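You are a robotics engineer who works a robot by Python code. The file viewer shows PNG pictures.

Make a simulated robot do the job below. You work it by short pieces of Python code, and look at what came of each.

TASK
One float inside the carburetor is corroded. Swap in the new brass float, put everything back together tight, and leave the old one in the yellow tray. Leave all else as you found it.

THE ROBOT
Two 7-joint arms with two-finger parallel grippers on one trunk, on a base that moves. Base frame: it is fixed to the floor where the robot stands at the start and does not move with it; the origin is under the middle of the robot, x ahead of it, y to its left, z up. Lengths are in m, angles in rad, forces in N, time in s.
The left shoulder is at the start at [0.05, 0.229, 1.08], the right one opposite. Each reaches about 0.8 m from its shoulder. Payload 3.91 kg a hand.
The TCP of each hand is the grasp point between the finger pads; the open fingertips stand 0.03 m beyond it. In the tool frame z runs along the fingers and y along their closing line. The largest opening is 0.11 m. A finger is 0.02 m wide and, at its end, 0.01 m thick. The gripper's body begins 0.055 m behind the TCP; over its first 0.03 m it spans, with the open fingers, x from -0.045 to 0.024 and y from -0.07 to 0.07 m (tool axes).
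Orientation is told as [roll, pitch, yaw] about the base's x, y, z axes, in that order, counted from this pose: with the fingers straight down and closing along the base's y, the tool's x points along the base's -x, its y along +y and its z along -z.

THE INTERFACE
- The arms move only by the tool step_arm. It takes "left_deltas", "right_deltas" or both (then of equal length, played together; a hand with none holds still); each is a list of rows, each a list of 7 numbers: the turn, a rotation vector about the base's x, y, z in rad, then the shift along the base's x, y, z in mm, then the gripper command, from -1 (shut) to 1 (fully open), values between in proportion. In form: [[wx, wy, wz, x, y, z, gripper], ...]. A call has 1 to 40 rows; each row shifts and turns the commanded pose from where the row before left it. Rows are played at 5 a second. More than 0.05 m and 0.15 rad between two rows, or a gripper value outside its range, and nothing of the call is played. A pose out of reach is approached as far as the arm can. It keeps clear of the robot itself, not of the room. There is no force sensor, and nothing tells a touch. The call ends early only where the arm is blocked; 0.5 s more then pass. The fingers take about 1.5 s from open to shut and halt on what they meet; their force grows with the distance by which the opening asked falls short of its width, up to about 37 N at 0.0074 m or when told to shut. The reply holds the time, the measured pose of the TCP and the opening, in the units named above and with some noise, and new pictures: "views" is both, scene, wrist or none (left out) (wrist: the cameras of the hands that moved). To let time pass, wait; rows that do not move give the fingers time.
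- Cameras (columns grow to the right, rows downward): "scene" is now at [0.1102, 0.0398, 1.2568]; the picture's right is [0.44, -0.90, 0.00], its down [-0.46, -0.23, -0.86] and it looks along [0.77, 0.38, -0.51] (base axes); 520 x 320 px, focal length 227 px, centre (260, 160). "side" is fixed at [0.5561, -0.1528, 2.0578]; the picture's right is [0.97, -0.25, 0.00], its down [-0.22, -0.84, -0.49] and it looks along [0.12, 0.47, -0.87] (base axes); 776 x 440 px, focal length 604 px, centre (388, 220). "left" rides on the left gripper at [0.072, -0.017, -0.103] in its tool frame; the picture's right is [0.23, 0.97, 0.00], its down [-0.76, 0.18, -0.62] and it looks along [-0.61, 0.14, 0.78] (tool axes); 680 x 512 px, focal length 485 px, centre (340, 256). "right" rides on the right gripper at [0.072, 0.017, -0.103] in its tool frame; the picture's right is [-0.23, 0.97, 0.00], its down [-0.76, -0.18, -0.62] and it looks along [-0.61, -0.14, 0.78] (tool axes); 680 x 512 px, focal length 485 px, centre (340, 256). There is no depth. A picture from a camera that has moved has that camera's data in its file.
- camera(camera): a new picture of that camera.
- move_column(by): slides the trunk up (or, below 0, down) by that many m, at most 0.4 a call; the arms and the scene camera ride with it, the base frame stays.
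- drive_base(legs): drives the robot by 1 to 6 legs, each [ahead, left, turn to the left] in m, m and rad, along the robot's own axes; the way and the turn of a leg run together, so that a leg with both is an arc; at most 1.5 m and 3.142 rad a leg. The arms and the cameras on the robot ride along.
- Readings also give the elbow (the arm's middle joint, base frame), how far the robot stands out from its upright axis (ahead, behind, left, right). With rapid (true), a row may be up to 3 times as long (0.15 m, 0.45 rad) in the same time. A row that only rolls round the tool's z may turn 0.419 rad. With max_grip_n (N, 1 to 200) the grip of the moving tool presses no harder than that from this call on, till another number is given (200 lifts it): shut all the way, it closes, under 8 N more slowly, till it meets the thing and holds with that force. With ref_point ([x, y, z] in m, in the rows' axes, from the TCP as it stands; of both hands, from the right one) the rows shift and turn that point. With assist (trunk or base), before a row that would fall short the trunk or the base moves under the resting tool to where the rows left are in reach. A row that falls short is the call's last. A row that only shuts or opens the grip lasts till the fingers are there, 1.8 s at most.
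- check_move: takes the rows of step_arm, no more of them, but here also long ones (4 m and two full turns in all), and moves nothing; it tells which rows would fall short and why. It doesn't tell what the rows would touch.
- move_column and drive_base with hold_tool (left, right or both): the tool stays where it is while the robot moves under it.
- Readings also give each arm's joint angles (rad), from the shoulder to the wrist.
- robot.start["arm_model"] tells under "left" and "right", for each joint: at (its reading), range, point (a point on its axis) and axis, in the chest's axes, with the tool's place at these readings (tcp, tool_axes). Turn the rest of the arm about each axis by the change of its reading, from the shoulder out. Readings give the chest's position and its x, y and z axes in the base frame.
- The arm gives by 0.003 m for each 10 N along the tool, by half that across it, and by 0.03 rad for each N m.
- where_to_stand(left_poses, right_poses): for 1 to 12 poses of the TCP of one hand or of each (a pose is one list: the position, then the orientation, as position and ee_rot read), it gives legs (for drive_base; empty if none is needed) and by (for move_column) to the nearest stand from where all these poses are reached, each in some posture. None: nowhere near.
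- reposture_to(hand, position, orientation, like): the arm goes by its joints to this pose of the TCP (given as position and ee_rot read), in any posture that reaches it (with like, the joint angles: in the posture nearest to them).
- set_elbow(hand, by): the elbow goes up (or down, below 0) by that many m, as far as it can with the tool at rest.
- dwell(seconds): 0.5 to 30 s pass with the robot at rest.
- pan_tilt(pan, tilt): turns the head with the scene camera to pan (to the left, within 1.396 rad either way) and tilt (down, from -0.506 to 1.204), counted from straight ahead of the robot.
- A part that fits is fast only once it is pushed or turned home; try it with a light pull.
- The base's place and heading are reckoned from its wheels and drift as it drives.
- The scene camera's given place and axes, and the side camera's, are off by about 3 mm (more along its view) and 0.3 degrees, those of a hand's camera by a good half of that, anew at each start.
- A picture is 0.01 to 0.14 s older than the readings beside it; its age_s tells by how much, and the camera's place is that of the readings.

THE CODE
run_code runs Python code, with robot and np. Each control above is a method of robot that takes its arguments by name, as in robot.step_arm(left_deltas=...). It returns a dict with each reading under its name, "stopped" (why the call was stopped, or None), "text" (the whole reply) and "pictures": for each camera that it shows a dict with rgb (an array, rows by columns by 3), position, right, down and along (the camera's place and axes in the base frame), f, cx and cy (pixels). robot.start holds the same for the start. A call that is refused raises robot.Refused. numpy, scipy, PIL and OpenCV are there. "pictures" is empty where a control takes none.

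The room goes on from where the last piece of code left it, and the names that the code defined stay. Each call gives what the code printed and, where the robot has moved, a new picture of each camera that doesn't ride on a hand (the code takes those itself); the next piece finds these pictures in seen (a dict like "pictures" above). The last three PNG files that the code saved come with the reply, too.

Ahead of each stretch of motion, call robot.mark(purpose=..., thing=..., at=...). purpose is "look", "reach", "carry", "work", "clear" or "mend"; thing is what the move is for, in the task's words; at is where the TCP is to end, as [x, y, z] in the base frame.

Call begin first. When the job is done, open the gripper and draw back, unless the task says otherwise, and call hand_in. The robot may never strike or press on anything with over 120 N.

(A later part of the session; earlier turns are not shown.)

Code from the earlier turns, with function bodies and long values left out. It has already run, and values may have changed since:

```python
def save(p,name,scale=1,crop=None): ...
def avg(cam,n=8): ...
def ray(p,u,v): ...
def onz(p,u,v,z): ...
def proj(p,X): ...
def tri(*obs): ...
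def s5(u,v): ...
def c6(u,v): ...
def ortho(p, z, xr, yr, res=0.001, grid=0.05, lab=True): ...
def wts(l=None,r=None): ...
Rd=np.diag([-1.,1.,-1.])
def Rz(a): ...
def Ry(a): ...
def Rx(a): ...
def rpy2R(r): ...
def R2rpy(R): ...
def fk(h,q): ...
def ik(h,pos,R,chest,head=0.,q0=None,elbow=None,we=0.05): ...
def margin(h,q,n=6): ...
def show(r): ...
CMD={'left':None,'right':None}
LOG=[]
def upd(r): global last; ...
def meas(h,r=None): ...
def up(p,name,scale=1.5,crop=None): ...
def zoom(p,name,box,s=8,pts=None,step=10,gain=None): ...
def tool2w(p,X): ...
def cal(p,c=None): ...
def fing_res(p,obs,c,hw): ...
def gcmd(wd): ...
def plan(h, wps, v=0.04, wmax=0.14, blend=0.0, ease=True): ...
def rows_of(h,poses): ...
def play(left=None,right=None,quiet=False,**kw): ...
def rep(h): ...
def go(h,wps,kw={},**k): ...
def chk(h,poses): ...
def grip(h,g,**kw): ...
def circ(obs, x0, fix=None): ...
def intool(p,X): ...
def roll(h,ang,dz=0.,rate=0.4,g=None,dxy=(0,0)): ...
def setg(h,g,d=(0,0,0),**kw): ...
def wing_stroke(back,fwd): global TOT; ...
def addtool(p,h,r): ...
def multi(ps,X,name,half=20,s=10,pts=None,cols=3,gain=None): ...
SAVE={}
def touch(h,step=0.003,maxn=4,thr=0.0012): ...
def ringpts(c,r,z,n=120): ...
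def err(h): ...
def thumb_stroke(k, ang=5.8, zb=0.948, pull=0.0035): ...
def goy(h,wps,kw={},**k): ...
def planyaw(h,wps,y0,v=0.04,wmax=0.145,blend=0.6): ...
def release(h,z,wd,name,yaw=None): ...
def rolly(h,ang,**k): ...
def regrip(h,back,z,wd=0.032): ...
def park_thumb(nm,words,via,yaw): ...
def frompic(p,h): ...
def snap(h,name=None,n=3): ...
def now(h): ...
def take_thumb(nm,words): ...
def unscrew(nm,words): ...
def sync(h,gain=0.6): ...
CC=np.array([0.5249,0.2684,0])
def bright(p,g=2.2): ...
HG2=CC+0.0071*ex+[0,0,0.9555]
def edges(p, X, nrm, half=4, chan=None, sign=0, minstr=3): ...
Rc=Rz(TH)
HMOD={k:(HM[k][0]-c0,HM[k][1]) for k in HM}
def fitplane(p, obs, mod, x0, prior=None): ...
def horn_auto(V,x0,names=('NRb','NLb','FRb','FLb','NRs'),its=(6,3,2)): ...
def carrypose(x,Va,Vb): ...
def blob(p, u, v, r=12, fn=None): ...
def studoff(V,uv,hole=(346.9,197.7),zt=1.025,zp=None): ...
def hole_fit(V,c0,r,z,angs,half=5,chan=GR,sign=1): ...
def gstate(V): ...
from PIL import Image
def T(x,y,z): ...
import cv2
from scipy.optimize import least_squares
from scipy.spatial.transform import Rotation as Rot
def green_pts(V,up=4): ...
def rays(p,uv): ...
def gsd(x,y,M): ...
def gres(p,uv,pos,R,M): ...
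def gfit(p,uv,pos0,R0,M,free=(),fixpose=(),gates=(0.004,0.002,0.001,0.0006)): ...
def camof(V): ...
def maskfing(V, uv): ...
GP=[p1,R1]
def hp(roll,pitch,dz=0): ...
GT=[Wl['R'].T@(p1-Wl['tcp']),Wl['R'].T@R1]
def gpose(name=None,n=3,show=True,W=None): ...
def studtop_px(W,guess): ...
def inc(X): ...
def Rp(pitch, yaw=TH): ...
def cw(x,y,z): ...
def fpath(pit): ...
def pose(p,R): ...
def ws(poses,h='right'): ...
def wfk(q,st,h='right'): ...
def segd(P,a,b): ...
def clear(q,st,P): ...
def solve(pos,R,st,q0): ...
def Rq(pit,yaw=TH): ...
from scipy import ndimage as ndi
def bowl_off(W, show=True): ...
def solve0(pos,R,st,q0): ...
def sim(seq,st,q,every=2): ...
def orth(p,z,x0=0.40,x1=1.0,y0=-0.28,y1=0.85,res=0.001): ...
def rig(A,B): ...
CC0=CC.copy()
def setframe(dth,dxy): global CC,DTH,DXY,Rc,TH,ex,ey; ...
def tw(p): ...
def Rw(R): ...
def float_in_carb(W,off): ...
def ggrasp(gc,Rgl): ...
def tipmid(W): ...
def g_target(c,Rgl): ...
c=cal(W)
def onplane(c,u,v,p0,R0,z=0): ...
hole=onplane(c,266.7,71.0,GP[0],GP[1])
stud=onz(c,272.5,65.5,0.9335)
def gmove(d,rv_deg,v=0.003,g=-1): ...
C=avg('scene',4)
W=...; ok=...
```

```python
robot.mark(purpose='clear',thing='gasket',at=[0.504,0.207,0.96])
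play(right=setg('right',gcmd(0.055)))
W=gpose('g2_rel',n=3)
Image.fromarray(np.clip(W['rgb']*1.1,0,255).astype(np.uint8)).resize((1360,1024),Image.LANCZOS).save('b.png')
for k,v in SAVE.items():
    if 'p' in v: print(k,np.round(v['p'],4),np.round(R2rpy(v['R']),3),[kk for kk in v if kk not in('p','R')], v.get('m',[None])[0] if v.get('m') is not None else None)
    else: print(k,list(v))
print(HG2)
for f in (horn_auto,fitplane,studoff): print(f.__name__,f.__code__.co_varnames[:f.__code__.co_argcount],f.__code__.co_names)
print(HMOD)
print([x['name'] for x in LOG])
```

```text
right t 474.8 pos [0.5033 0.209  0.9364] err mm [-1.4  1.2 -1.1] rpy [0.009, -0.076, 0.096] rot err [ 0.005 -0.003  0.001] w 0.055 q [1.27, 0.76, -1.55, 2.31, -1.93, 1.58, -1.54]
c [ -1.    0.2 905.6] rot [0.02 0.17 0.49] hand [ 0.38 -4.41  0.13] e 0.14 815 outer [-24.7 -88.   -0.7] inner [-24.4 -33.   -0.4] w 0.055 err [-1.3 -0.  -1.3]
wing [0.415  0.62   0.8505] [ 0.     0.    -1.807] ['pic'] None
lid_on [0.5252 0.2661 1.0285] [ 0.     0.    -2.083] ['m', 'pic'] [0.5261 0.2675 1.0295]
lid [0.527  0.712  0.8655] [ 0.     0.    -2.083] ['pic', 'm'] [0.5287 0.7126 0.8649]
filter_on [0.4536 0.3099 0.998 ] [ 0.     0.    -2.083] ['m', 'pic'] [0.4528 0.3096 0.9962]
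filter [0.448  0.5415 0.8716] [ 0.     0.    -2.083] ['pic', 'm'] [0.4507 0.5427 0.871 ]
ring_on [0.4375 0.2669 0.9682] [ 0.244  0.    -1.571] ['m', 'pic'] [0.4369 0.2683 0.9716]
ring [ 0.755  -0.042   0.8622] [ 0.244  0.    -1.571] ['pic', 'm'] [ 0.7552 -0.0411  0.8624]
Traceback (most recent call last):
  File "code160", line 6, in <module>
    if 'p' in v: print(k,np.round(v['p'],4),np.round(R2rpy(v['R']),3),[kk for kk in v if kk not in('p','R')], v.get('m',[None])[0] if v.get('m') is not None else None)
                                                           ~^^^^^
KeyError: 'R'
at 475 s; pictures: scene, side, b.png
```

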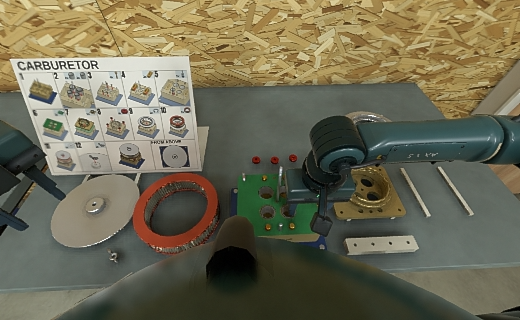

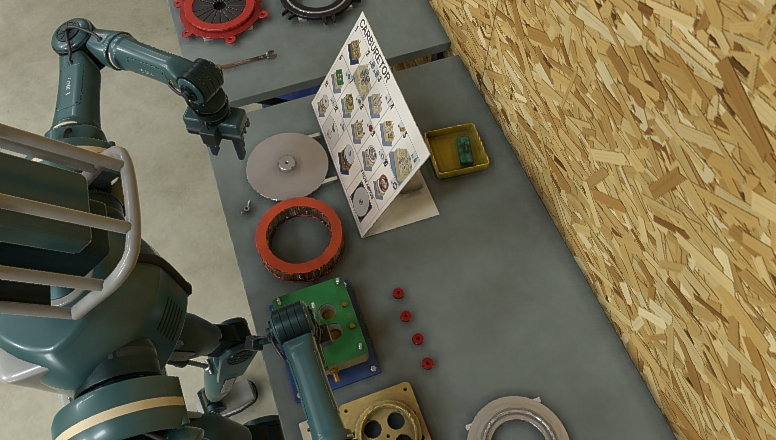

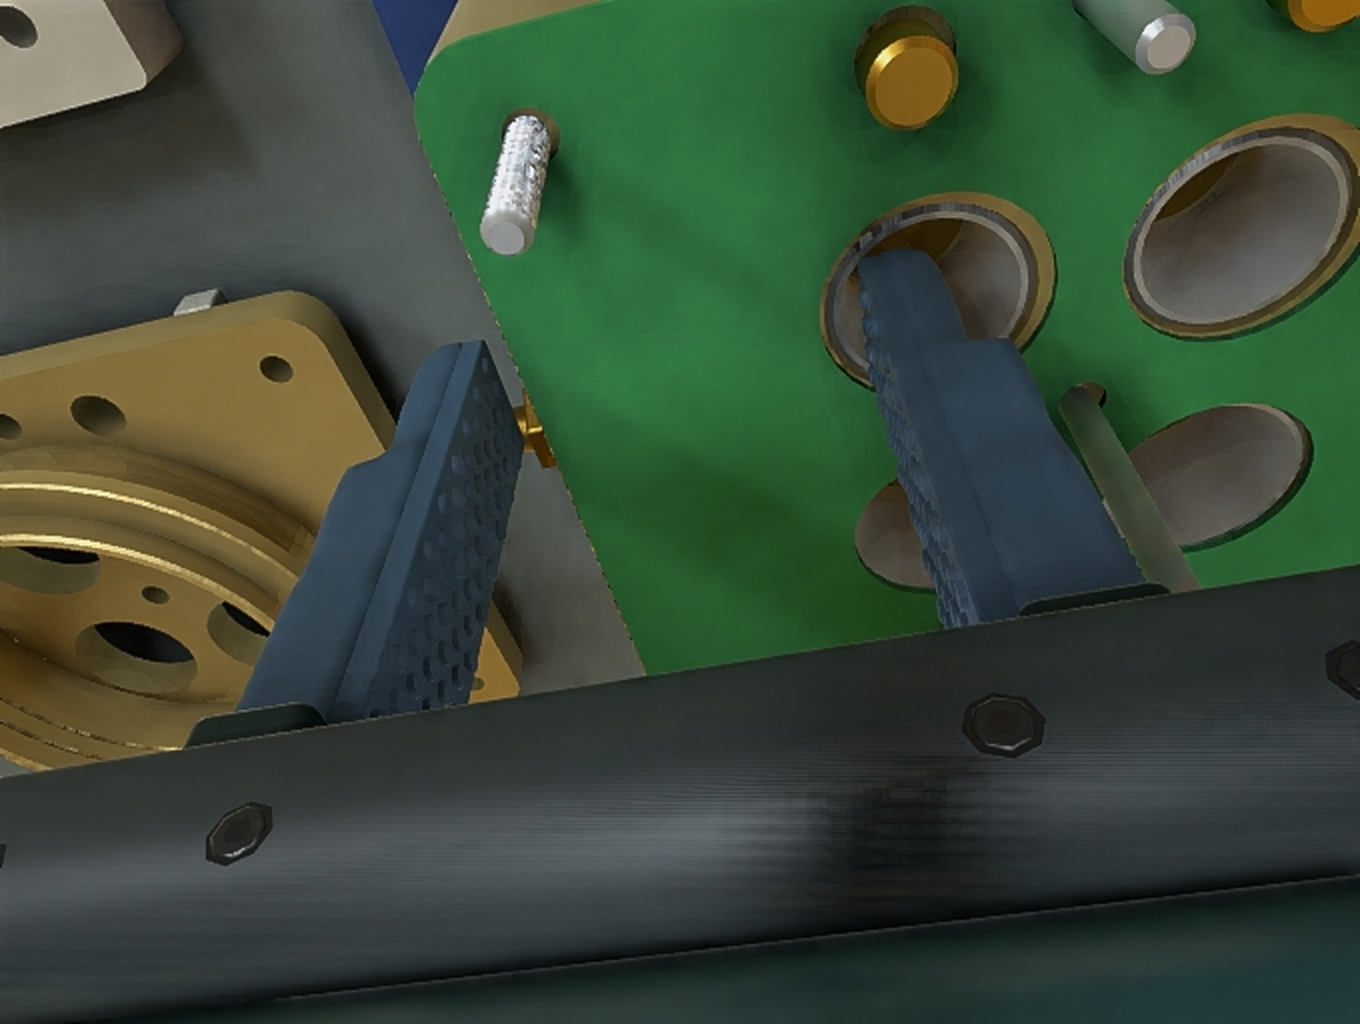

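```python
for k,v in SAVE.items():
    s=k+': '
    for kk,vv in v.items():
        if kk=='R': s+=' rpy='+str(np.round(R2rpy(vv),3))
        elif kk=='pic': s+=' pic(tcp %s w %s)'%(np.round(vv['tcp'],4),vv['w'])
        elif kk=='m': s+=' m='+str(np.round(vv[0],4))
        elif kk in('p','yaw','c'): s+=' %s=%s'%(kk,np.round(vv,4) if vv is not None else None)
        else: s+=' '+kk
    print(s)
print(HG2)
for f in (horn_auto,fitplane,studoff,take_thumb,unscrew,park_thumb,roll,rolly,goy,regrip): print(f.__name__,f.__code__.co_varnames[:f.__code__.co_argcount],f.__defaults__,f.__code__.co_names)
print(HMOD)
print([(i,x['name']) for i,x in enumerate(LOG)])
```

```text
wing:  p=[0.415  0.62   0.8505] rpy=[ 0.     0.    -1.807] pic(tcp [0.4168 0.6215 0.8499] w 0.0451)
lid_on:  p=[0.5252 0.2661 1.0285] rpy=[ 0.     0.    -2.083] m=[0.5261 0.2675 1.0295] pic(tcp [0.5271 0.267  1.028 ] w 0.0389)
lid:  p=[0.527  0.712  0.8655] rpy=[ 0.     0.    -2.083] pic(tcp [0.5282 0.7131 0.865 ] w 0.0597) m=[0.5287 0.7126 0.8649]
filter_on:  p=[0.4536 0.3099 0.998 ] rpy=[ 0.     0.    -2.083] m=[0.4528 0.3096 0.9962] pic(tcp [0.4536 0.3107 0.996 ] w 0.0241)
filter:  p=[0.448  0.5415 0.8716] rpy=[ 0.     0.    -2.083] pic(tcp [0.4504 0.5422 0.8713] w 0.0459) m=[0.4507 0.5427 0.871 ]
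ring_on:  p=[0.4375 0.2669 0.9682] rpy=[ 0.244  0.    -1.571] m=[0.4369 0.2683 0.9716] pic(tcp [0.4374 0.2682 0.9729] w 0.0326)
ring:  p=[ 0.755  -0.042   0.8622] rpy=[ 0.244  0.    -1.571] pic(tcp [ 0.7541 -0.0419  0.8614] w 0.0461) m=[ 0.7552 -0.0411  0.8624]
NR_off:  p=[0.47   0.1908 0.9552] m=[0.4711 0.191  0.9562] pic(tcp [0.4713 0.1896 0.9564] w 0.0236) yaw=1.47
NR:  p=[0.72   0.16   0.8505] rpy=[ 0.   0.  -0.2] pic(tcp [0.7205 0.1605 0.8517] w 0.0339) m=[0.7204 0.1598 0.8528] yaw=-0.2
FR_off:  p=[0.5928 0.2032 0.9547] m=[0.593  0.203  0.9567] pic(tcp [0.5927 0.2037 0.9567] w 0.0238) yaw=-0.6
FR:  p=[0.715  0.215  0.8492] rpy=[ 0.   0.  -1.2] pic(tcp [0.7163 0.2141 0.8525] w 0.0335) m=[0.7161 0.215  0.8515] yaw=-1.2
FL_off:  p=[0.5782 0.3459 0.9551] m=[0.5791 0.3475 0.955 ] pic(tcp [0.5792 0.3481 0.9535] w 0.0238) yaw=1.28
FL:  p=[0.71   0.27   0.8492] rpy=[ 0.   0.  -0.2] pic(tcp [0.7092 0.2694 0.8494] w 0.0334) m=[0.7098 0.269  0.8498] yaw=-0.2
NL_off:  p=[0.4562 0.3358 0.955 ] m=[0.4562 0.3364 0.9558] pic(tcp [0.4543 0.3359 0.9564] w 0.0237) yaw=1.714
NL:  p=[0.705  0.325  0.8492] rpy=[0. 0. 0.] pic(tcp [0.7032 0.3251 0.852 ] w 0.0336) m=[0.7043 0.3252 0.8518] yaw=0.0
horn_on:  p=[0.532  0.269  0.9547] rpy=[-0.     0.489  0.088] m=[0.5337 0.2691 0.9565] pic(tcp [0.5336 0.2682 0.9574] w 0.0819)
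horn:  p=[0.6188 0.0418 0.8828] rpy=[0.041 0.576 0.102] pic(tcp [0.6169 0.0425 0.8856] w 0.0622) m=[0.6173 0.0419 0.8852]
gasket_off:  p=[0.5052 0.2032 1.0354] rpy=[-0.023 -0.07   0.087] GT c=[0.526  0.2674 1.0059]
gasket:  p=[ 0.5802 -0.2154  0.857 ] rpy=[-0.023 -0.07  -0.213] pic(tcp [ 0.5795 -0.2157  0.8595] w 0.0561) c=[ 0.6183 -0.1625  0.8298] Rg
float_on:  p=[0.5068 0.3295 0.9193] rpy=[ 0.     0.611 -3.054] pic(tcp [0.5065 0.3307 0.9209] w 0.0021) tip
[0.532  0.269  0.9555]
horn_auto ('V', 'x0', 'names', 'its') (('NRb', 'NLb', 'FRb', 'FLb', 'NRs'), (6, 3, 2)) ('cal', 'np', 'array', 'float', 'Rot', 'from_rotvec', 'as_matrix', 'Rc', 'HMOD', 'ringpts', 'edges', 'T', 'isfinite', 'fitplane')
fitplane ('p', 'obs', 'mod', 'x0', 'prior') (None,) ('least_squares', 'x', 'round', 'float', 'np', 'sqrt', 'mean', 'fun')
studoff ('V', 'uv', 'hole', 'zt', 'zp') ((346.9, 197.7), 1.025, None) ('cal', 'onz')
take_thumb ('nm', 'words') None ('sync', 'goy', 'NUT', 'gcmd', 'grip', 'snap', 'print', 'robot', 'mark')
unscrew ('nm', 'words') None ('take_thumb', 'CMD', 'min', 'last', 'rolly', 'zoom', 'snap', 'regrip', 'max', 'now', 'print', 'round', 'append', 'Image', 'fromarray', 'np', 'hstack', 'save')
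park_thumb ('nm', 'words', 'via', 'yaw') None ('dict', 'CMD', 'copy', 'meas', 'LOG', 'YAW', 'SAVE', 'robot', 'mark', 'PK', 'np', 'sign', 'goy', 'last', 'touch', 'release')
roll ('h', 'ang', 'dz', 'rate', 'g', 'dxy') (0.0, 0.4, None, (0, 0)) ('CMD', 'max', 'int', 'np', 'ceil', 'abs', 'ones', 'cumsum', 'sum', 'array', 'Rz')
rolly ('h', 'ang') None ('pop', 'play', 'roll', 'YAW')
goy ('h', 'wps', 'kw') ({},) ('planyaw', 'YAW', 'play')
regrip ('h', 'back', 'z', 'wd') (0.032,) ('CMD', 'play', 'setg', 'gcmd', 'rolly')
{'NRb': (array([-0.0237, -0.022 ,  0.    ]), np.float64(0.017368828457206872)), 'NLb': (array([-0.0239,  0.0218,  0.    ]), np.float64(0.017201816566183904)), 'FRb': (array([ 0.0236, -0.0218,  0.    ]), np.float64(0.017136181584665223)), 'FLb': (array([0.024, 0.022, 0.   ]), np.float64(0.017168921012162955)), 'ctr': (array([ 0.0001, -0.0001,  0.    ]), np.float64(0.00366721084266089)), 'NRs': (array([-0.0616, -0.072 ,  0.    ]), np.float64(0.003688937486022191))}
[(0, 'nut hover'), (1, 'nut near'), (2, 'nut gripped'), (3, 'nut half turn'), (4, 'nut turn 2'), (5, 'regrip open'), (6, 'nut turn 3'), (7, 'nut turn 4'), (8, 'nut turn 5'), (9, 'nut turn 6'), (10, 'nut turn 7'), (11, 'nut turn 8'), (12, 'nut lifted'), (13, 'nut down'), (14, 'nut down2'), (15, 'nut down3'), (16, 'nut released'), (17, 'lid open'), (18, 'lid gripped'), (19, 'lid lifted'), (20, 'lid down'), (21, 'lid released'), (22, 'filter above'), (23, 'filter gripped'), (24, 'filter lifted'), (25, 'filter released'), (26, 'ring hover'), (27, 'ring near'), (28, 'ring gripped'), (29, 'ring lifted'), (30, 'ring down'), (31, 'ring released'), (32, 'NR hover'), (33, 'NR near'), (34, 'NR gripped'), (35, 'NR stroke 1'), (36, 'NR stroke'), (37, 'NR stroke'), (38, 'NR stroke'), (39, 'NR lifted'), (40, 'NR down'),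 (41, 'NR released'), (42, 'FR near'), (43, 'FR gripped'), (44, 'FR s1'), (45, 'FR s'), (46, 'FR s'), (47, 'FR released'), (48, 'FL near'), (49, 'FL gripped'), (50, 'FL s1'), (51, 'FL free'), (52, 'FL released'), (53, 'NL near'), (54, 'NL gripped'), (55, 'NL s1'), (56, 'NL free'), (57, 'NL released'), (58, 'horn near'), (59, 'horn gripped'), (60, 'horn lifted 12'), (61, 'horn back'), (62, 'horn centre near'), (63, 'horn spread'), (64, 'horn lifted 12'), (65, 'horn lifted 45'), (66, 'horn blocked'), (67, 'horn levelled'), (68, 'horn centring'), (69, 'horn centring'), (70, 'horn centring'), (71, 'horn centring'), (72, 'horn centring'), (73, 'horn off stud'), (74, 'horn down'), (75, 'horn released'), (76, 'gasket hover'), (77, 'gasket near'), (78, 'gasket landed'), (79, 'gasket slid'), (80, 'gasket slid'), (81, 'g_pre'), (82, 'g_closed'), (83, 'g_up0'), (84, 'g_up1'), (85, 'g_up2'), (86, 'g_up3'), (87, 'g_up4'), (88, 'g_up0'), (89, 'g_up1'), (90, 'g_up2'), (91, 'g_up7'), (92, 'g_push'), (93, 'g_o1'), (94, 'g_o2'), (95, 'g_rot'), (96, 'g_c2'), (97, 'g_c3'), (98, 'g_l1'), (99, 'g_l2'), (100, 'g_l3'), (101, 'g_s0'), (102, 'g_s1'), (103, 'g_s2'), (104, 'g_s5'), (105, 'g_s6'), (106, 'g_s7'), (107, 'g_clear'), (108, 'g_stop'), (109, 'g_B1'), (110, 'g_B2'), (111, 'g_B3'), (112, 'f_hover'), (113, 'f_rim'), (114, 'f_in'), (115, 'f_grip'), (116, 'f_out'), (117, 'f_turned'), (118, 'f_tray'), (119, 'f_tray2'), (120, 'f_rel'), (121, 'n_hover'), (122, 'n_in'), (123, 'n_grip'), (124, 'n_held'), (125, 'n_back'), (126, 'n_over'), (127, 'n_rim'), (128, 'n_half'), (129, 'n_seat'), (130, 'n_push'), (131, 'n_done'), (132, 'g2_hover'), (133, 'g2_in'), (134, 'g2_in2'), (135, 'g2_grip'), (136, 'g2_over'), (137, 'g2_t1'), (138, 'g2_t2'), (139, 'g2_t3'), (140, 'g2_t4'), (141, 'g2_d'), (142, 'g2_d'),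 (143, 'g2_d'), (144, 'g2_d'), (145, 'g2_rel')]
at 475 s; pictures: none, as the robot has not moved
```

```python
def sheet(idx,name,cols=2,s=1.0,gain=1.1):
    ims=[np.clip((LOG[i] if isinstance(i,int) else i)['rgb']*gain,0,255).astype(np.uint8) for i in idx]
    while len(ims)%cols: ims.append(np.zeros_like(ims[0]))
    im=np.vstack([np.hstack(ims[i:i+cols]) for i in range(0,len(ims),cols)])
    if s!=1: im=cv2.resize(im,None,fx=s,fy=s,interpolation=cv2.INTER_CUBIC)
    Image.fromarray(im).save(name)
sheet([62,63,64,65],'a.png'); sheet([72,73,74,75],'b.png')
for i in range(62,76): print(i,LOG[i]['name'],np.round(LOG[i]['tcp'],4),np.round(R2rpy(LOG[i]['R']),3),LOG[i]['w'])
```

```text
62 horn centre near [0.5509 0.2707 0.9928] [-0.001  0.489  0.089] 0.06
63 horn spread [0.5336 0.2682 0.9574] [0.001 0.487 0.088] 0.0819
64 horn lifted 12 [0.5344 0.268  0.9651] [-0.002  0.481  0.086] 0.0819
65 horn lifted 45 [0.5331 0.2689 1.0023] [-0.001  0.481  0.087] 0.0819
66 horn blocked [0.5294 0.2687 1.043 ] [-0.006  0.475  0.085] 0.0787
67 horn levelled [0.536  0.2667 1.0416] [0.035 0.574 0.099] 0.079
68 horn centring [0.5345 0.267  1.0429] [0.033 0.573 0.099] 0.079
69 horn centring [0.534  0.27   1.0454] [0.033 0.572 0.097] 0.079
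70 horn centring [0.5342 0.2678 1.0477] [0.028 0.571 0.095] 0.079
71 horn centring [0.5348 0.27   1.0498] [0.032 0.572 0.098] 0.079
72 horn centring [0.5353 0.2684 1.0571] [0.032 0.575 0.099] 0.0791
73 horn off stud [0.5351 0.2707 1.0964] [0.031 0.572 0.097] 0.0791
74 horn down [0.6163 0.0427 0.884 ] [0.037 0.565 0.1  ] 0.0791
75 horn released [0.6169 0.0425 0.8856] [0.03  0.576 0.098] 0.0622
at 475 s; pictures: a.png, b.png
```

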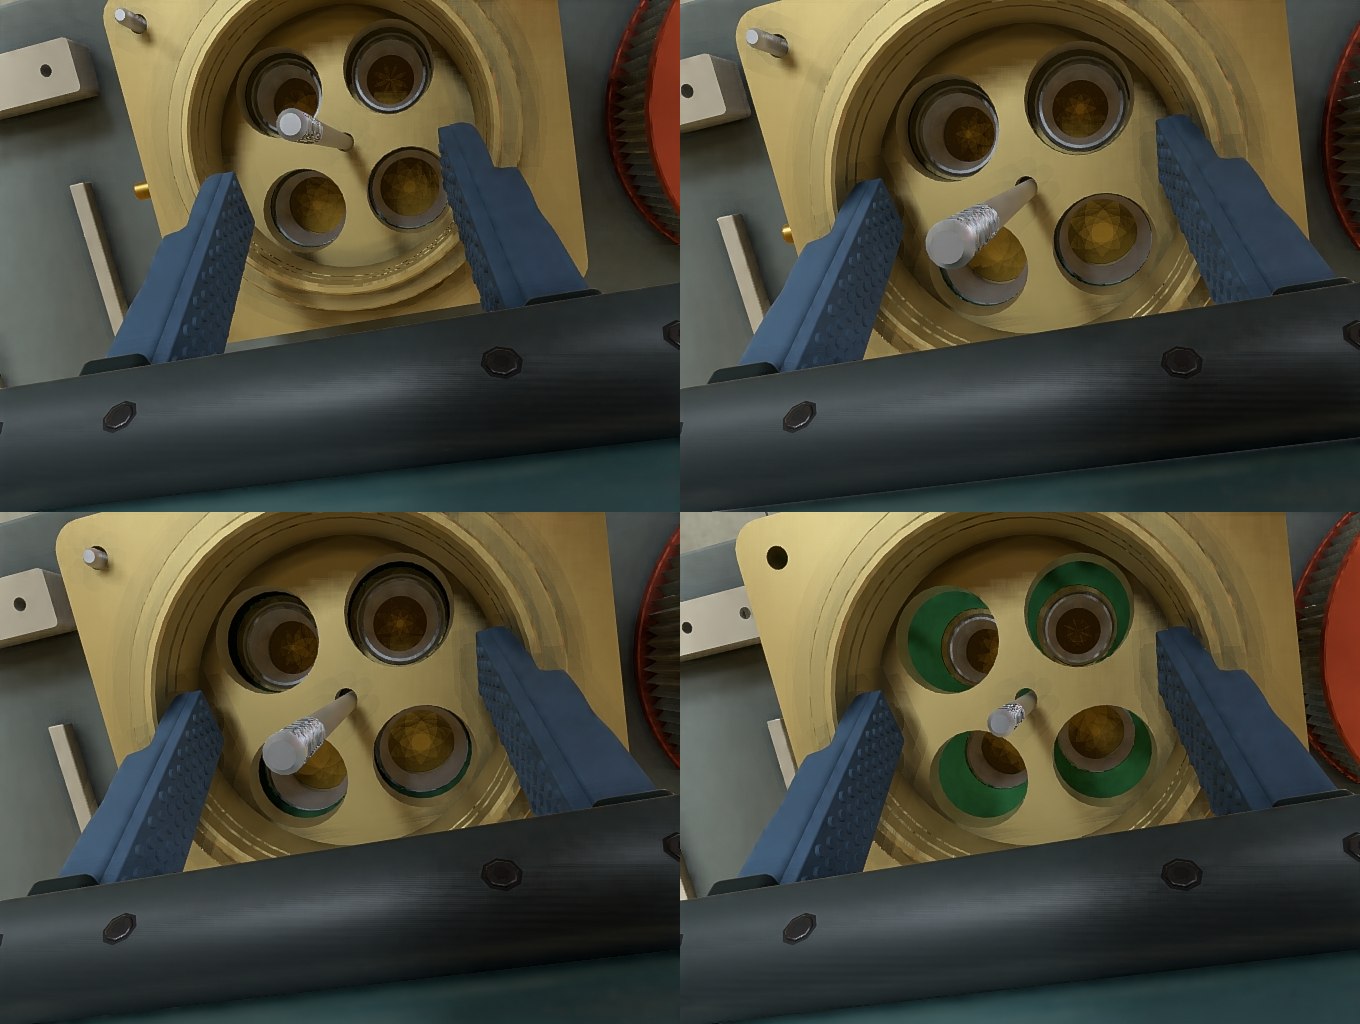

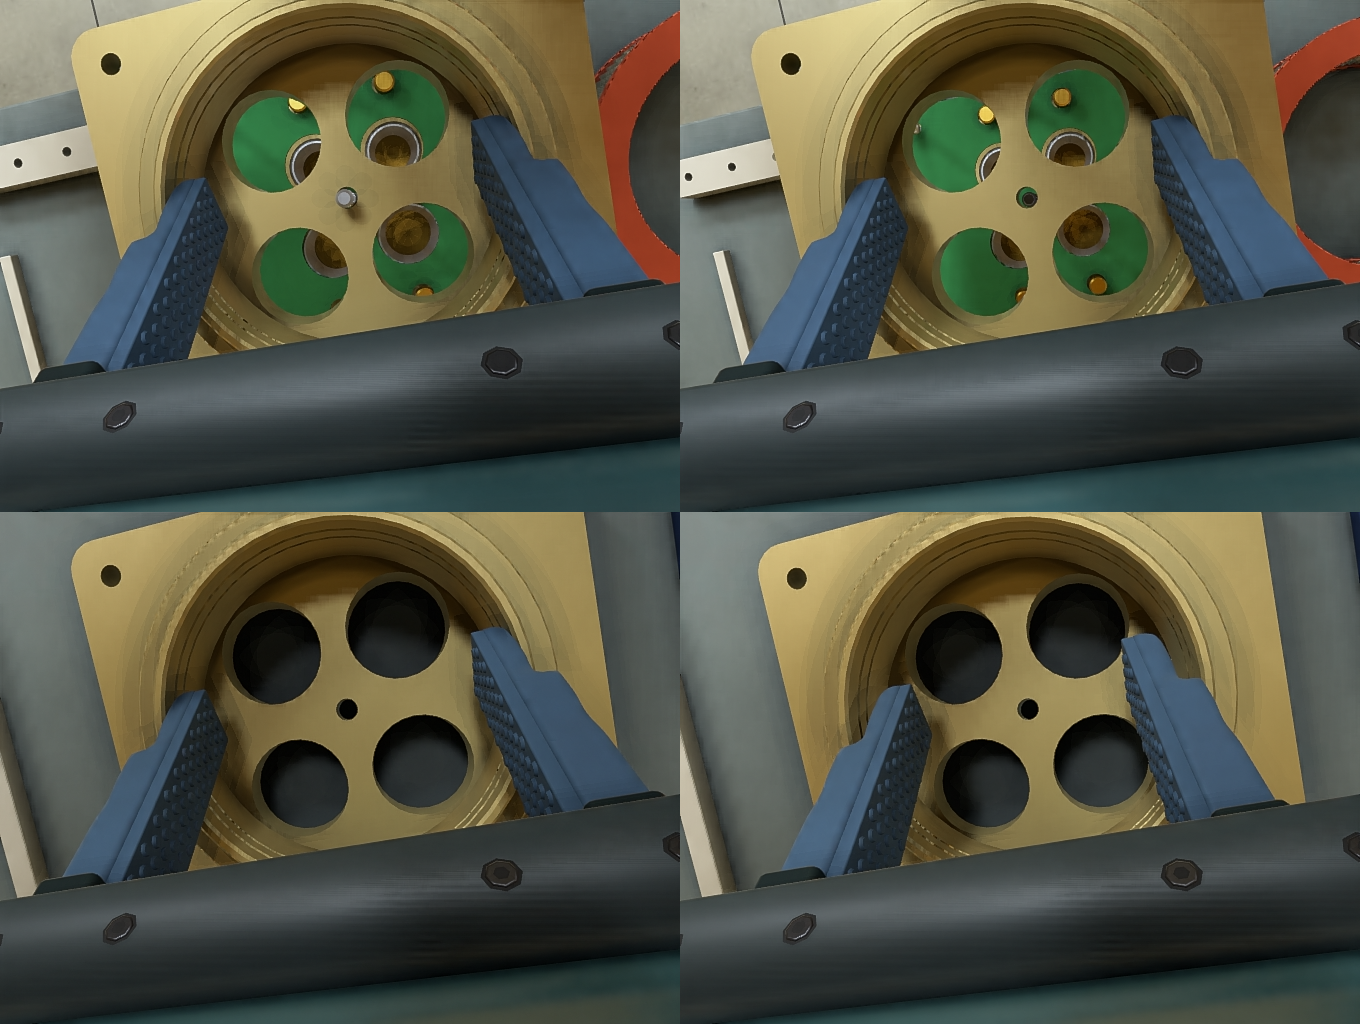

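```python
o63=horn_auto(LOG[63],np.r_[CC0[:2],0.9174,0,0,-0.006]); print(o63)
o65=horn_auto(LOG[65],np.r_[CC0[:2],0.963,0,0,-0.006]); print(o65)
o75=horn_auto(LOG[75],np.r_[0.607,0.041,0.8415,0,0,-0.006]); print(o75)
```

```text
[446.9847,  82.5909],
       [443.0565,  74.2031],
       [437.7348,  66.6554],
       [431.1809,  60.1839],
       [423.5961,  54.9919],
       [415.0529,  51.7152],
       [406.1789,  49.793 ],
       [397.1313,  49.2405],
       [388.1567,  50.5555],
       [379.5732,  53.4329],
       [371.6428,  57.7647],
       [364.4406,  63.208 ],
       [358.272 ,  69.8243],
       [353.3212,  77.4059],
       [349.7335,  85.7178],
       [344.8934,  94.0884],
       [344.2644, 103.5713],
       [345.7472, 112.8856],
       [348.0684, 121.9581],
       [352.9801, 129.8365],
       [358.3063, 137.2348],
       [364.8142, 143.5649],
       [372.188 , 148.8602],
       [380.6454, 152.0771],
       [389.3773, 154.2281],
       [398.3649, 154.8103]]), 'FRb': array([[306.6917, 316.0745],
       [314.921 , 314.0063],
       [322.7025, 310.5259],
       [329.9601, 305.9079],
       [336.5587, 300.1864],
       [341.4757, 292.9249],
       [345.0541, 284.9017],
       [346.9327, 276.3184],
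       [348.0318, 267.5451],
       [347.0814, 258.6997],
       [344.1323, 250.3111],
       [340.0132, 242.4928],
       [334.8038, 235.3647],
       [328.4288, 229.2396],
       [320.7245, 224.9677],
       [312.5984, 221.9138],
       [304.3429, 219.1044],
       [295.619 , 218.2681],
       [286.9065, 219.2159],
       [278.6043, 221.9013],
       [270.9574, 225.974 ],
       [264.0283, 231.1037],
       [258.1195, 237.361 ],
       [253.847 , 244.7903],
       [250.5084, 252.6078],
       [258.8802, 301.8125],
       [265.9628, 307.1495],
       [273.3411, 311.7535]]), 'FLb': array([[433.8734, 294.2654],
       [457.9884, 283.2512],
       [473.9563, 261.5951],
       [476.5604, 252.8349],
       [477.354 , 243.7246],
       [476.7889, 234.5749],
       [474.1485, 225.8085],
       [470.0226, 217.682 ],
       [464.7368, 210.2785],
       [457.9003, 204.3045],
       [450.5418, 199.0179],
       [442.0606, 195.7923],
       [433.2504, 193.8764],
       [424.2625, 193.0328],
       [415.253 , 194.0185],
       [406.6309, 196.7877],
       [398.5289, 200.7717],
       [391.0776, 205.9002],
       [384.4066, 212.1001],
       [379.086 , 219.5341],
       [375.8324, 228.0332],
       [374.128 , 236.8518],
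       [374.2384, 245.7097],
       [373.1735, 254.7829],
       [375.8963, 263.4025],
       [380.056 , 271.3597],
       [385.7006, 278.2621],
       [392.0837, 284.3993],
       [399.4429, 289.3343],
       [407.5586, 292.9223],
       [416.231 , 294.8107],
       [425.0755, 295.1754]]), 'NRs': array([[ 99.9916,  57.5403],
       [101.8961,  56.947 ],
       [103.5324,  55.8048],
       [104.9117,  54.4039],
       [106.1941,  52.9546],
       [106.9899,  51.1672],
       [107.6879,  49.3742],
       [107.8251,  47.4355],
       [107.8815,  45.5292],
       [107.619 ,  43.6319],
       [107.0457,  41.8004],
       [105.9691,  40.2265],
       [105.0433,  38.5524],
       [103.8215,  37.033 ],
       [102.2207,  35.9523],
       [100.6112,  34.6921],
       [ 98.6824,  34.2194],
       [ 96.7139,  34.0999],
       [ 94.7107,  34.093 ],
       [ 92.802 ,  34.6915],
       [ 91.0319,  35.6275],
       [ 89.6189,  37.0603],
       [ 88.1149,  38.3899],
       [ 87.4941,  40.3752],
       [ 87.0206,  42.2928],
       [ 86.8898,  44.2329],
       [ 86.84  ,  46.138 ],
       [ 87.1081,  48.0321],
       [ 87.9164,  49.7622],
       [ 88.5549,  51.5622],
       [ 89.6901,  53.093 ],
       [ 90.9095,  54.606 ],
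       [ 92.3956,  55.9056],
       [ 94.1097,  56.9381],
       [ 96.0036,  57.6578],
       [ 98.0077,  57.7796]])})
(array([ 0.6059,  0.0418,  0.8389, -0.0255, -0.0424, -0.0051]), 0.24, {'NRb': array([[283.1721, 191.8589],
       [291.2432, 188.9447],
       [298.8915, 185.1183],
       [305.7863, 180.0011],
       [311.7147, 173.7453],
       [316.2733, 166.4189],
       [319.7325, 158.5219],
       [321.7883, 150.1384],
       [322.3744, 141.5258],
       [321.7151, 132.8987],
       [319.1024, 124.6758],
       [315.7672, 116.6953],
       [310.8662, 109.5398],
       [304.9269, 103.1497],
       [297.7842,  98.0954],
       [289.7592,  94.6127],
       [281.3296,  92.1149],
       [272.5317,  92.1425],
       [232.5907, 168.5432],
       [237.707 , 175.1888],
       [243.545 , 181.1947],
       [250.3657, 186.1042],
       [258.1326, 189.2812],
       [266.2617, 191.2811],
       [274.6387, 192.3198]]), 'NLb': array([[406.1485, 165.8751],
       [414.4436, 162.9061],
       [422.4394, 159.2237],
       [429.5781, 153.9964],
       [436.1192, 147.9253],
       [440.6988, 140.2668],
       [442.909 , 131.7092],
       [447.7541, 123.7774],
       [445.43  , 114.8468],
       [444.5846, 106.3824],
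       [363.1905,  78.2431],
       [356.8229,  84.6386],
       [351.839 ,  92.1731],
       [348.4583, 100.507 ],
       [347.0634, 109.2975],
       [346.7074, 118.0495],
       [347.8576, 126.6579],
       [350.2309, 134.9613],
       [354.2186, 142.5728],
       [359.257 , 149.4893],
       [365.2724, 155.6063],
       [372.3092, 160.598 ],
       [380.3296, 163.8283],
       [388.736 , 165.8477],
       [397.3977, 166.373 ]]), 'FRb': array([[309.3217, 322.4805],
       [317.5065, 320.4586],
       [325.2567, 317.0151],
       [332.3284, 312.2369],
       [336.9445, 304.99  ],
       [343.3352, 299.113 ],
       [346.8618, 291.22  ],
       [348.9625, 282.816 ],
       [349.3196, 274.1626],
       [348.4163, 265.5634],
       [345.7988, 257.3338],
       [341.5978, 249.8498],
       [336.4048, 243.118 ],
       [330.3169, 237.2315],
       [323.1885, 232.7189],
       [315.4376, 229.5404],
       [307.3098, 227.7773],
       [299.0542, 227.2157],
       [290.8916, 228.351 ],
       [282.9285, 230.4155],
       [275.6775, 234.2851],
       [269.0909, 239.1448],
       [263.4551, 245.0769],
       [258.9371, 251.8992],
       [255.9054, 259.4864],
       [253.7466, 267.3646],
       [253.7233, 275.5346],
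       [269.0745, 313.2647],
       [276.1975, 318.1377],
       [283.9686, 321.9436],
       [292.5102, 323.1218],
       [300.9508, 322.7881]]), 'FLb': array([[432.4769, 300.804 ],
       [440.8451, 298.4863],
       [448.823 , 294.9745],
       [455.9475, 289.9233],
       [472.1361, 260.0606],
       [474.7994, 251.471 ],
       [471.2099, 243.1077],
       [461.9049, 219.0732],
       [454.0767, 214.68  ],
       [448.122 , 208.0167],
       [439.6561, 205.3944],
       [431.2311, 203.0908],
       [422.4896, 202.2768],
       [413.7458, 203.2341],
       [405.3961, 205.9156],
       [397.6861, 209.9701],
       [390.6764, 215.0679],
       [384.4713, 221.1274],
       [379.6137, 228.3079],
       [376.0822, 236.2028],
       [374.2262, 244.6125],
       [373.3649, 253.1687],
       [374.0097, 261.7785],
       [376.6222, 270.0061],
       [380.6094, 277.6184],
       [385.6493, 284.5578],
       [391.8262, 290.5277],
       [398.9566, 295.3487],
       [406.8288, 298.8746],
       [415.2083, 300.9968],
       [423.8408, 301.3979]]), 'NRs': array([[118.8399,  76.934 ],
       [120.7018,  76.8646],
       [122.0922,  75.5675],
       [123.6654,  74.6567],
       [124.7082,  73.1316],
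       [125.6744,  71.5998],
       [126.1339,  69.8397],
       [126.7766,  68.1402],
       [126.8786,  66.3176],
       [126.1859,  64.6158],
       [125.9382,  62.86  ],
       [125.1685,  61.2754],
       [124.1439,  59.8559],
       [123.0462,  58.4454],
       [121.6906,  57.2351],
       [120.1119,  56.2745],
       [118.2843,  56.1003],
       [116.4879,  56.0103],
       [114.6523,  55.9999],
       [112.8891,  56.5642],
       [111.2442,  57.4364],
       [109.9311,  58.7794],
       [108.6984,  60.1489],
       [107.9309,  61.8382],
       [107.0015,  63.4382],
       [107.0842,  65.3287],
       [106.9869,  67.102 ],
       [107.1867,  68.8635],
       [107.6777,  70.5601],
       [108.4452,  72.1405],
       [109.4664,  73.5569],
       [110.7106,  74.7663],
       [112.0257,  75.9537],
       [113.6366,  76.6615],
       [115.344 ,  77.0676],
       [117.0961,  77.1594]])})
at 475 s; pictures: none, as the robot has not moved
```

```python
c75=cal(LOG[75]); c63=cal(LOG[63])
hc=onz(c75,348.3,197.4,0.8415); hn=onz(c75,116.6,66.5,0.8415)
r63=onz(c63,97.3,45.9,0.9174)-onz(c63,345.5,188,0.9174)
yawH=np.arctan2(*(hn-hc)[[1,0]])-np.arctan2(-0.072,-0.0616)
print(hc,hn,np.linalg.norm(hn-hc),yawH,'seated ctr',onz(c63,345.5,188,0.9174),np.linalg.norm(r63),np.arctan2(r63[1],r63[0])-np.arctan2(-0.072,-0.0616))
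hcN=tw(hc); yawHN=yawH+DTH
RH=Rz(yawHN)@Ry(np.radians(28))@Rd
pH=hcN+Rz(yawHN)@np.array([0.0075,0,0.0385])
print(pH)
p,R,g=CMD['right']; g2=gcmd(0.062)
pre=pH-0.04*RH[:,2]
wps=[(p+np.array([0,-0.001,0.02]),R,g,0.01),(p+np.array([0.01,-0.02,0.05]),R,g,0.02),(pre+np.array([-0.02,0.05,0.06]),Rz(yawHN)@Ry(np.radians(20))@Rd,g2,0.035),(pre+np.array([0.005,0,0.015]),RH,g2,0.025),(pre,RH,g2,0.012)]
seq=plan('right',wps,blend=0.8); t=chk('right',seq+[[pH,RH,g2]]); print(len(seq),t[:300])
if t.startswith('every'):
    robot.mark(purpose='reach',thing='top cover',at=[float(x) for x in pH])
    play(right=seq,max_grip_n=200)
    W=snap('right','h2_near',4)
    sheet([W,62],'a.png',s=1.0)
```

```text
[0.6061 0.0422 0.8415] [ 0.5519 -0.0338  0.8415] 0.09329362421569302 0.08767098374627613 seated ctr [0.5233 0.267  0.9174] 0.09470664706027536 0.08435640830268554
[0.615  0.0459 0.88  ]
14 every row is in reach
right t 478.1 pos [0.6312 0.0462 0.9148] err mm [-2.5 -1.4 -0.5] rpy [0.0, 0.486, 0.092] rot err [ 0.    -0.003 -0.002] w 0.0619 q [1.28, 0.88, -1.5, 1.46, -1.45, 1.79, -2.5]
at 478 s; pictures: scene, side, a.png
```

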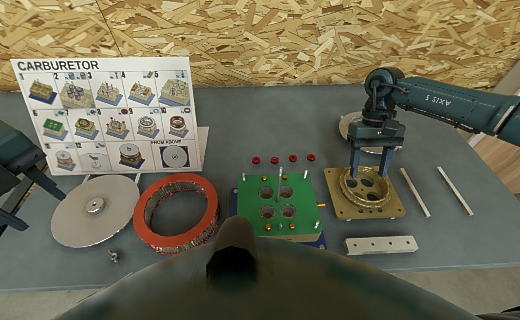

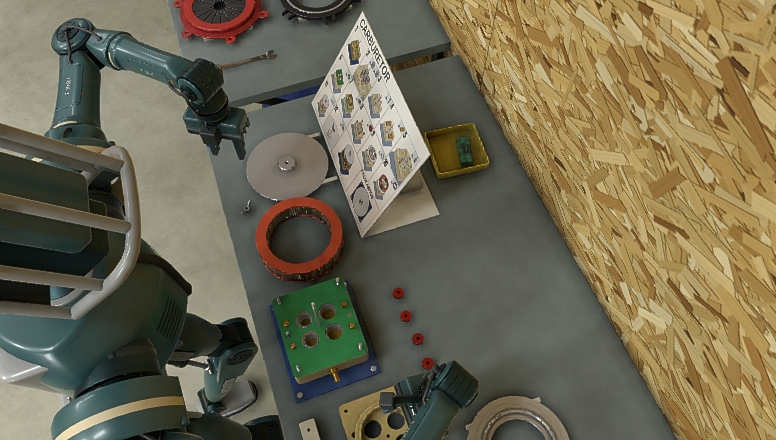

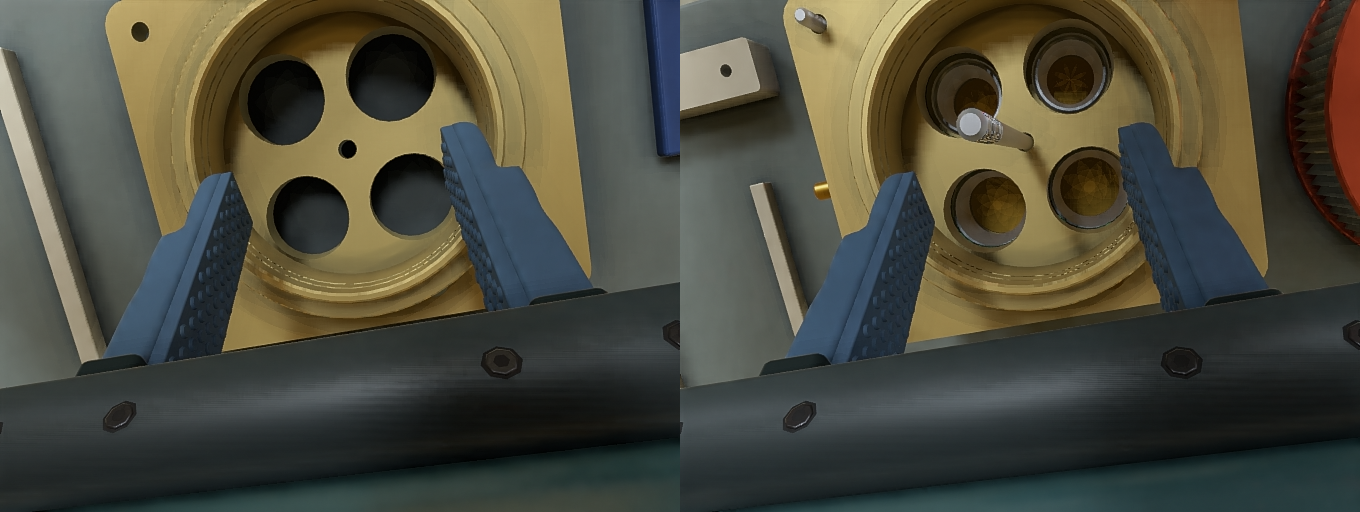

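```python
zoom(W,'a.png',(327,129,367,169),16,gain=1.4); zoom(W,'b.png',(120,12,160,52),16,gain=1.4)
def darkfit(W,uv,z,r0=0.00367,Rpl=np.eye(3),pz=None):
    # rim of a hole in a bright plate: outermost drop of brightness along rays
    c=cal(W); a=W['rgb'].astype(float).mean(2); ctr=onz(c,uv[0],uv[1],z)
    for it in range(3):
        P=[]
        for t in np.linspace(0,2*np.pi,36,endpoint=False):
            rr=np.linspace(r0+0.0022,r0-0.0022,45)
            X=ctr+np.outer(rr,[np.cos(t),np.sin(t),0]); U=np.array([proj(c,x) for x in X])
            v=ndi.map_coordinates(a,[U[:,1],U[:,0]],order=1); b=v[:6].mean()
            k=np.where(v<b*0.78)[0]
            if len(k) and k[0]>0: P.append(X[k[0]][:2])
        P=np.array(P)
        f=least_squares(lambda x:(np.hypot(P[:,0]-x[0],P[:,1]-x[1])-x[2])*1e3,[ctr[0],ctr[1],r0],loss='cauchy',f_scale=0.15,x_scale=1e-3)
        ctr=np.r_[f.x[:2],z]
    return ctr,f.x[2]
for z in (0.839,0.8415):
    a1,r1=darkfit(W,(347.3,149),z); a2,r2=darkfit(W,(140,31.5),z)
    print(z,a1,r1,a2,r2,np.linalg.norm(a2-a1),np.arctan2(*(a2-a1)[[1,0]])-np.arctan2(-0.072,-0.0616))
print(W['tcp'])
```

```text
0.839 [0.6073 0.0435 0.839 ] 0.00371157004234622 [ 0.5528 -0.0339  0.839 ] 0.003717919882869623 0.0946966760383862 0.09381017231478683
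0.8415 [0.6074 0.0437 0.8415] 0.003672227138679188 [ 0.5535 -0.0327  0.8415] 0.0036805405127147296 0.09349542177506519 0.09384454379631979
[0.6314 0.0461 0.9143]
at 478 s; pictures: a.png, b.png
```

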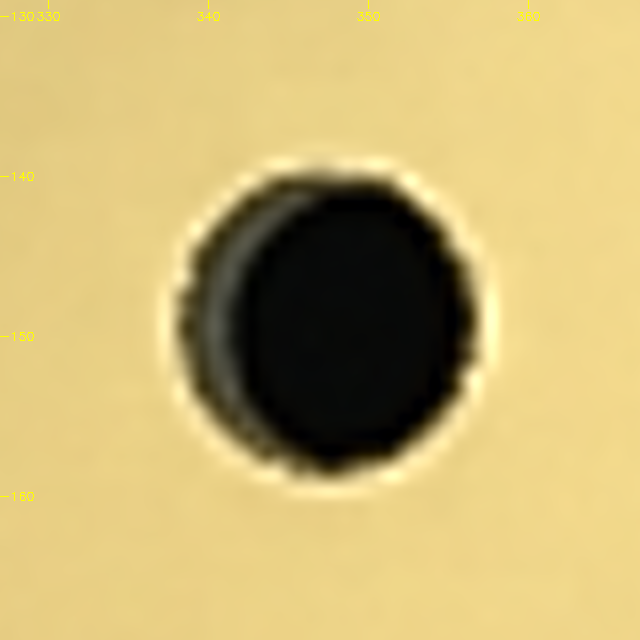

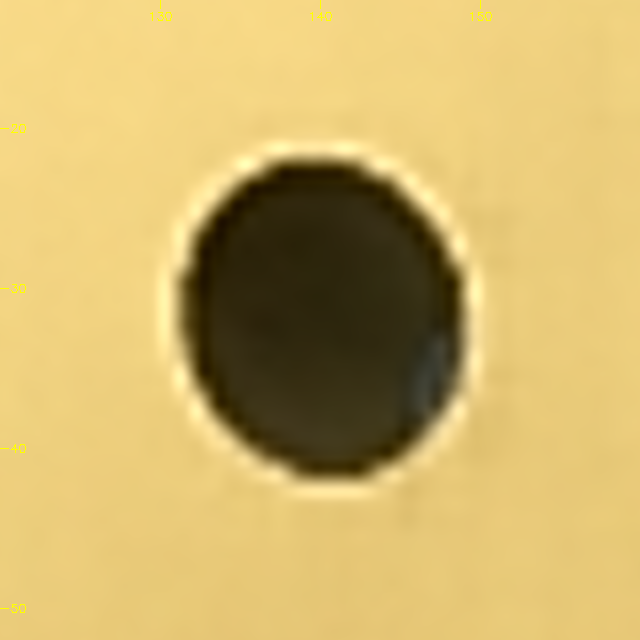

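```python
hcN=np.array([0.6073,0.0435,0.839]); tgt=hcN+Rz(0.0938)@np.array([0.009,0.0003,0.0395])
p,R,g=CMD['right']; d=tgt-W['tcp']
go('right',[(p+d*0.6,R,g,0.01),(p+d,R,g,0.005)])
W=snap('right','h2_in',3)
a1,r1=darkfit(W,proj(cal(W),hcN),0.839); print('tcp-ctr',(W['tcp']-a1)*1e3,r1)
if np.linalg.norm((W['tcp']-a1)[:2]-(tgt-hcN)[:2])<0.003:
    grip('right',1)
    W=snap('right','h2_spread',4)
    sheet([W,63],'a.png')
```

```text
right t 479.8 pos [0.619  0.0464 0.8795] err mm [ 0.4  0.2 -0. ] rpy [0.0, 0.486, 0.092] rot err [ 0.    -0.003 -0.002] w 0.0619 q [1.21, 0.89, -1.52, 1.48, -1.48, 1.72, -2.5]
tcp-ctr [10.6758  2.1308 39.655 ] 0.0036989582063289518
right t 485.0 pos [0.6196 0.0459 0.8795] err mm [ 1.  -0.3 -0. ] rpy [-0.002, 0.485, 0.09] rot err [-0.001 -0.004 -0.003] w 0.0814 q [1.21, 0.89, -1.52, 1.48, -1.49, 1.71, -2.5]
at 486 s; pictures: scene, side, a.png
```

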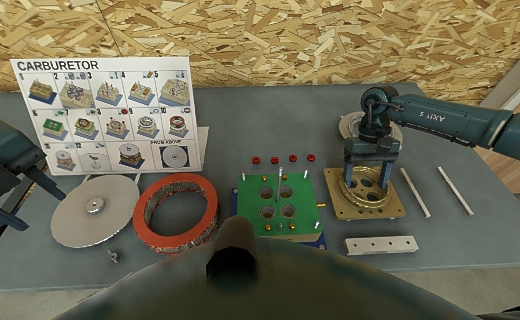

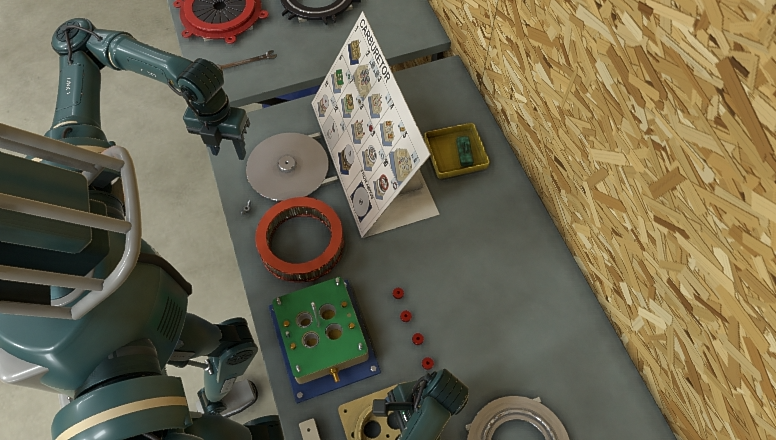

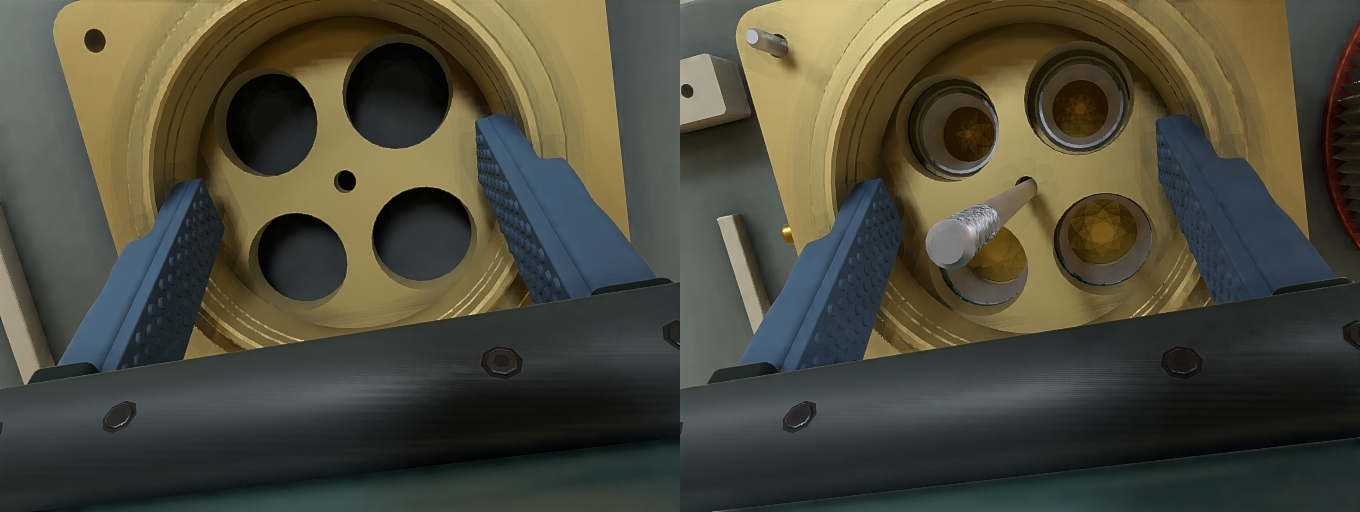

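```python
def hornpts(W,ctr_uv,nr_uv,z):
    a1,r1=darkfit(W,ctr_uv,z); a2,r2=darkfit(W,nr_uv,z)
    return a1,a2
WH=W; c=cal(W)
a1,a2=hornpts(W,(345,181),(94.5,40.5),0.839); L=np.linalg.norm(a2-a1)
z=c['position'][2]-(c['position'][2]-0.839)*0.0947/L
a1,a2=hornpts(W,(345,181),(94.5,40.5),z); yh=np.arctan2(*(a2-a1)[[1,0]])-np.arctan2(-0.072,-0.0616)
print(L,z,a1,yh,(W['tcp']-a1)*1e3)
HT=[W['R'].T@(a1-W['tcp']),W['R'].T@Rz(yh)]
def shift_vs(W,W0,boxes):
    out=[]
    for (u0,v0,u1,v1) in boxes:
        a=cv2.cvtColor(W0['rgb'][v0:v1,u0:u1].astype(np.float32),cv2.COLOR_RGB2GRAY); b=cv2.cvtColor(W['rgb'][v0:v1,u0:u1].astype(np.float32),cv2.COLOR_RGB2GRAY)
        M=np.eye(2,3,dtype=np.float32)
        try: cc,M=cv2.findTransformECC(a,b,M,cv2.MOTION_TRANSLATION,(3,100,1e-5),None,3); out.append((round(float(M[0,2]),1),round(float(M[1,2]),1),round(cc,2)))
        except Exception: out.append(None)
    return out
HB=[(75,22,115,62),(325,161,365,201),(335,25,460,155),(240,205,355,310)]
robot.mark(purpose='carry',thing='top cover',at=[float(CC[0]+0.012),float(CC[1]),0.958])
p,R,g=CMD['right']
go('right',[(p+np.array([0,0,0.02]),R,1,0.006)])
W=snap('right','h2_up',3); print(shift_vs(W,WH,HB),W['w'])
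Rh=W['R']@HT[1]; print('cover rot',np.degrees(Rot.from_matrix(Rc.T@Rh).as_rotvec()),W['tcp']+W['R']@HT[0])
```

```text
0.09508748351708035 0.8396598727527556 [0.6059 0.0449 0.8397] 0.09505620223235223 [12.5081  1.4108 39.7273]
right t 487.5 pos [0.618  0.0461 0.8943] err mm [-0.6 -0.1 -5.2] rpy [-0.002, 0.485, 0.09] rot err [-0.001 -0.004 -0.003] w 0.0814 q [1.23, 0.91, -1.5, 1.51, -1.47, 1.74, -2.48]
[(-0.1, -0.1, 1.0), (0.0, -0.1, 1.0), (0.1, 0.3, 0.96), (0.1, 0.1, 0.98)] 0.0814
cover rot [ 0.0157 -0.0042  0.1293] [0.6056 0.0434 0.8552]
at 488 s; pictures: scene, side
```

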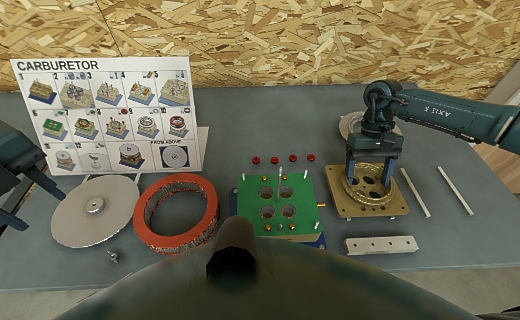

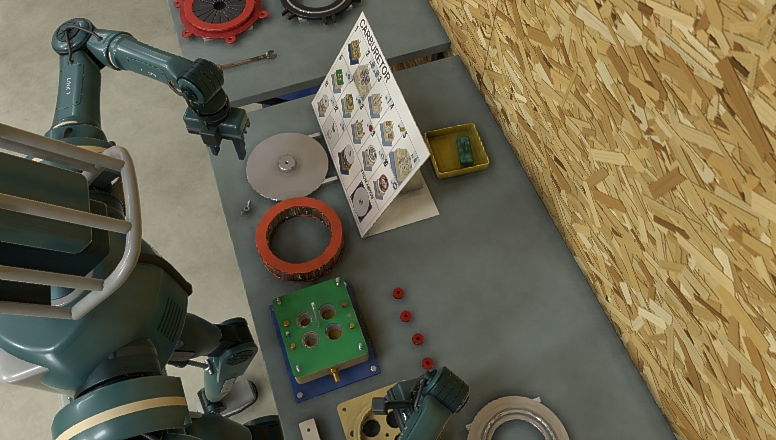

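```python
def h_target(c,Rl,sag=0.0045):
    R=Rl@HT[1].T; return c-R@HT[0]+np.array([0,0,sag]),R
p,R,g=CMD['right']
Rerr=W['R']@R.T
pS,RS=h_target(CC+np.array([0,0,1.0435]),Rc); RS=Rerr.T@RS
wps=[(p+np.array([0,0.005,0.06]),R,1,0.02),(np.array([0.60,0.09,1.07]),RS,1,0.03),(pS+np.array([0.025,-0.10,0.017]),RS,1,0.03),(pS+np.array([0.003,-0.015,0.012]),RS,1,0.022),(pS+np.array([0,0,0.006]),RS,1,0.008),(pS,RS,1,0.004)]
seq=plan('right',wps,blend=0.7); t=chk('right',seq); print(len(seq),t[:300])
low=min((s[0]+s[1]@HT[0])[2]-0.005-0.012 for s in seq if (s[0]+s[1]@HT[0])[1]>0.17); print('lowest underside over stud',low)
if t.startswith('every') and low>1.029:
    play(right=seq)
    W=snap('right','h2_over',4); print(shift_vs(W,WH,HB[:1]),W['w'])
    Rh=W['R']@HT[1]; print('cover rot',np.degrees(Rot.from_matrix(Rc.T@Rh).as_rotvec()),inc(W['tcp']+W['R']@HT[0]))
    sheet([W],'a.png',cols=1,s=2); zoom(W,'b.png',(325,161,365,201),18,gain=1.5)
```

```text
20 every row is in reach
lowest underside over stud 1.0310428727654768
right t 495.0 pos [0.5369 0.2726 1.0844] err mm [-0.6  0.3 -3.3] rpy [-0.002, 0.485, 0.092] rot err [-0.001 -0.004  0.002] w 0.0814 q [1.78, 0.46, -1.67, 1.71, -0.92, 1.67, -1.84]
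[(-0.5, 0.3, 0.99)] 0.0814
cover rot [ 0.0453 -0.0947  0.159 ] [-0.0004 -0.001   1.0448]
at 496 s; pictures: scene, side, a.png, b.png
```

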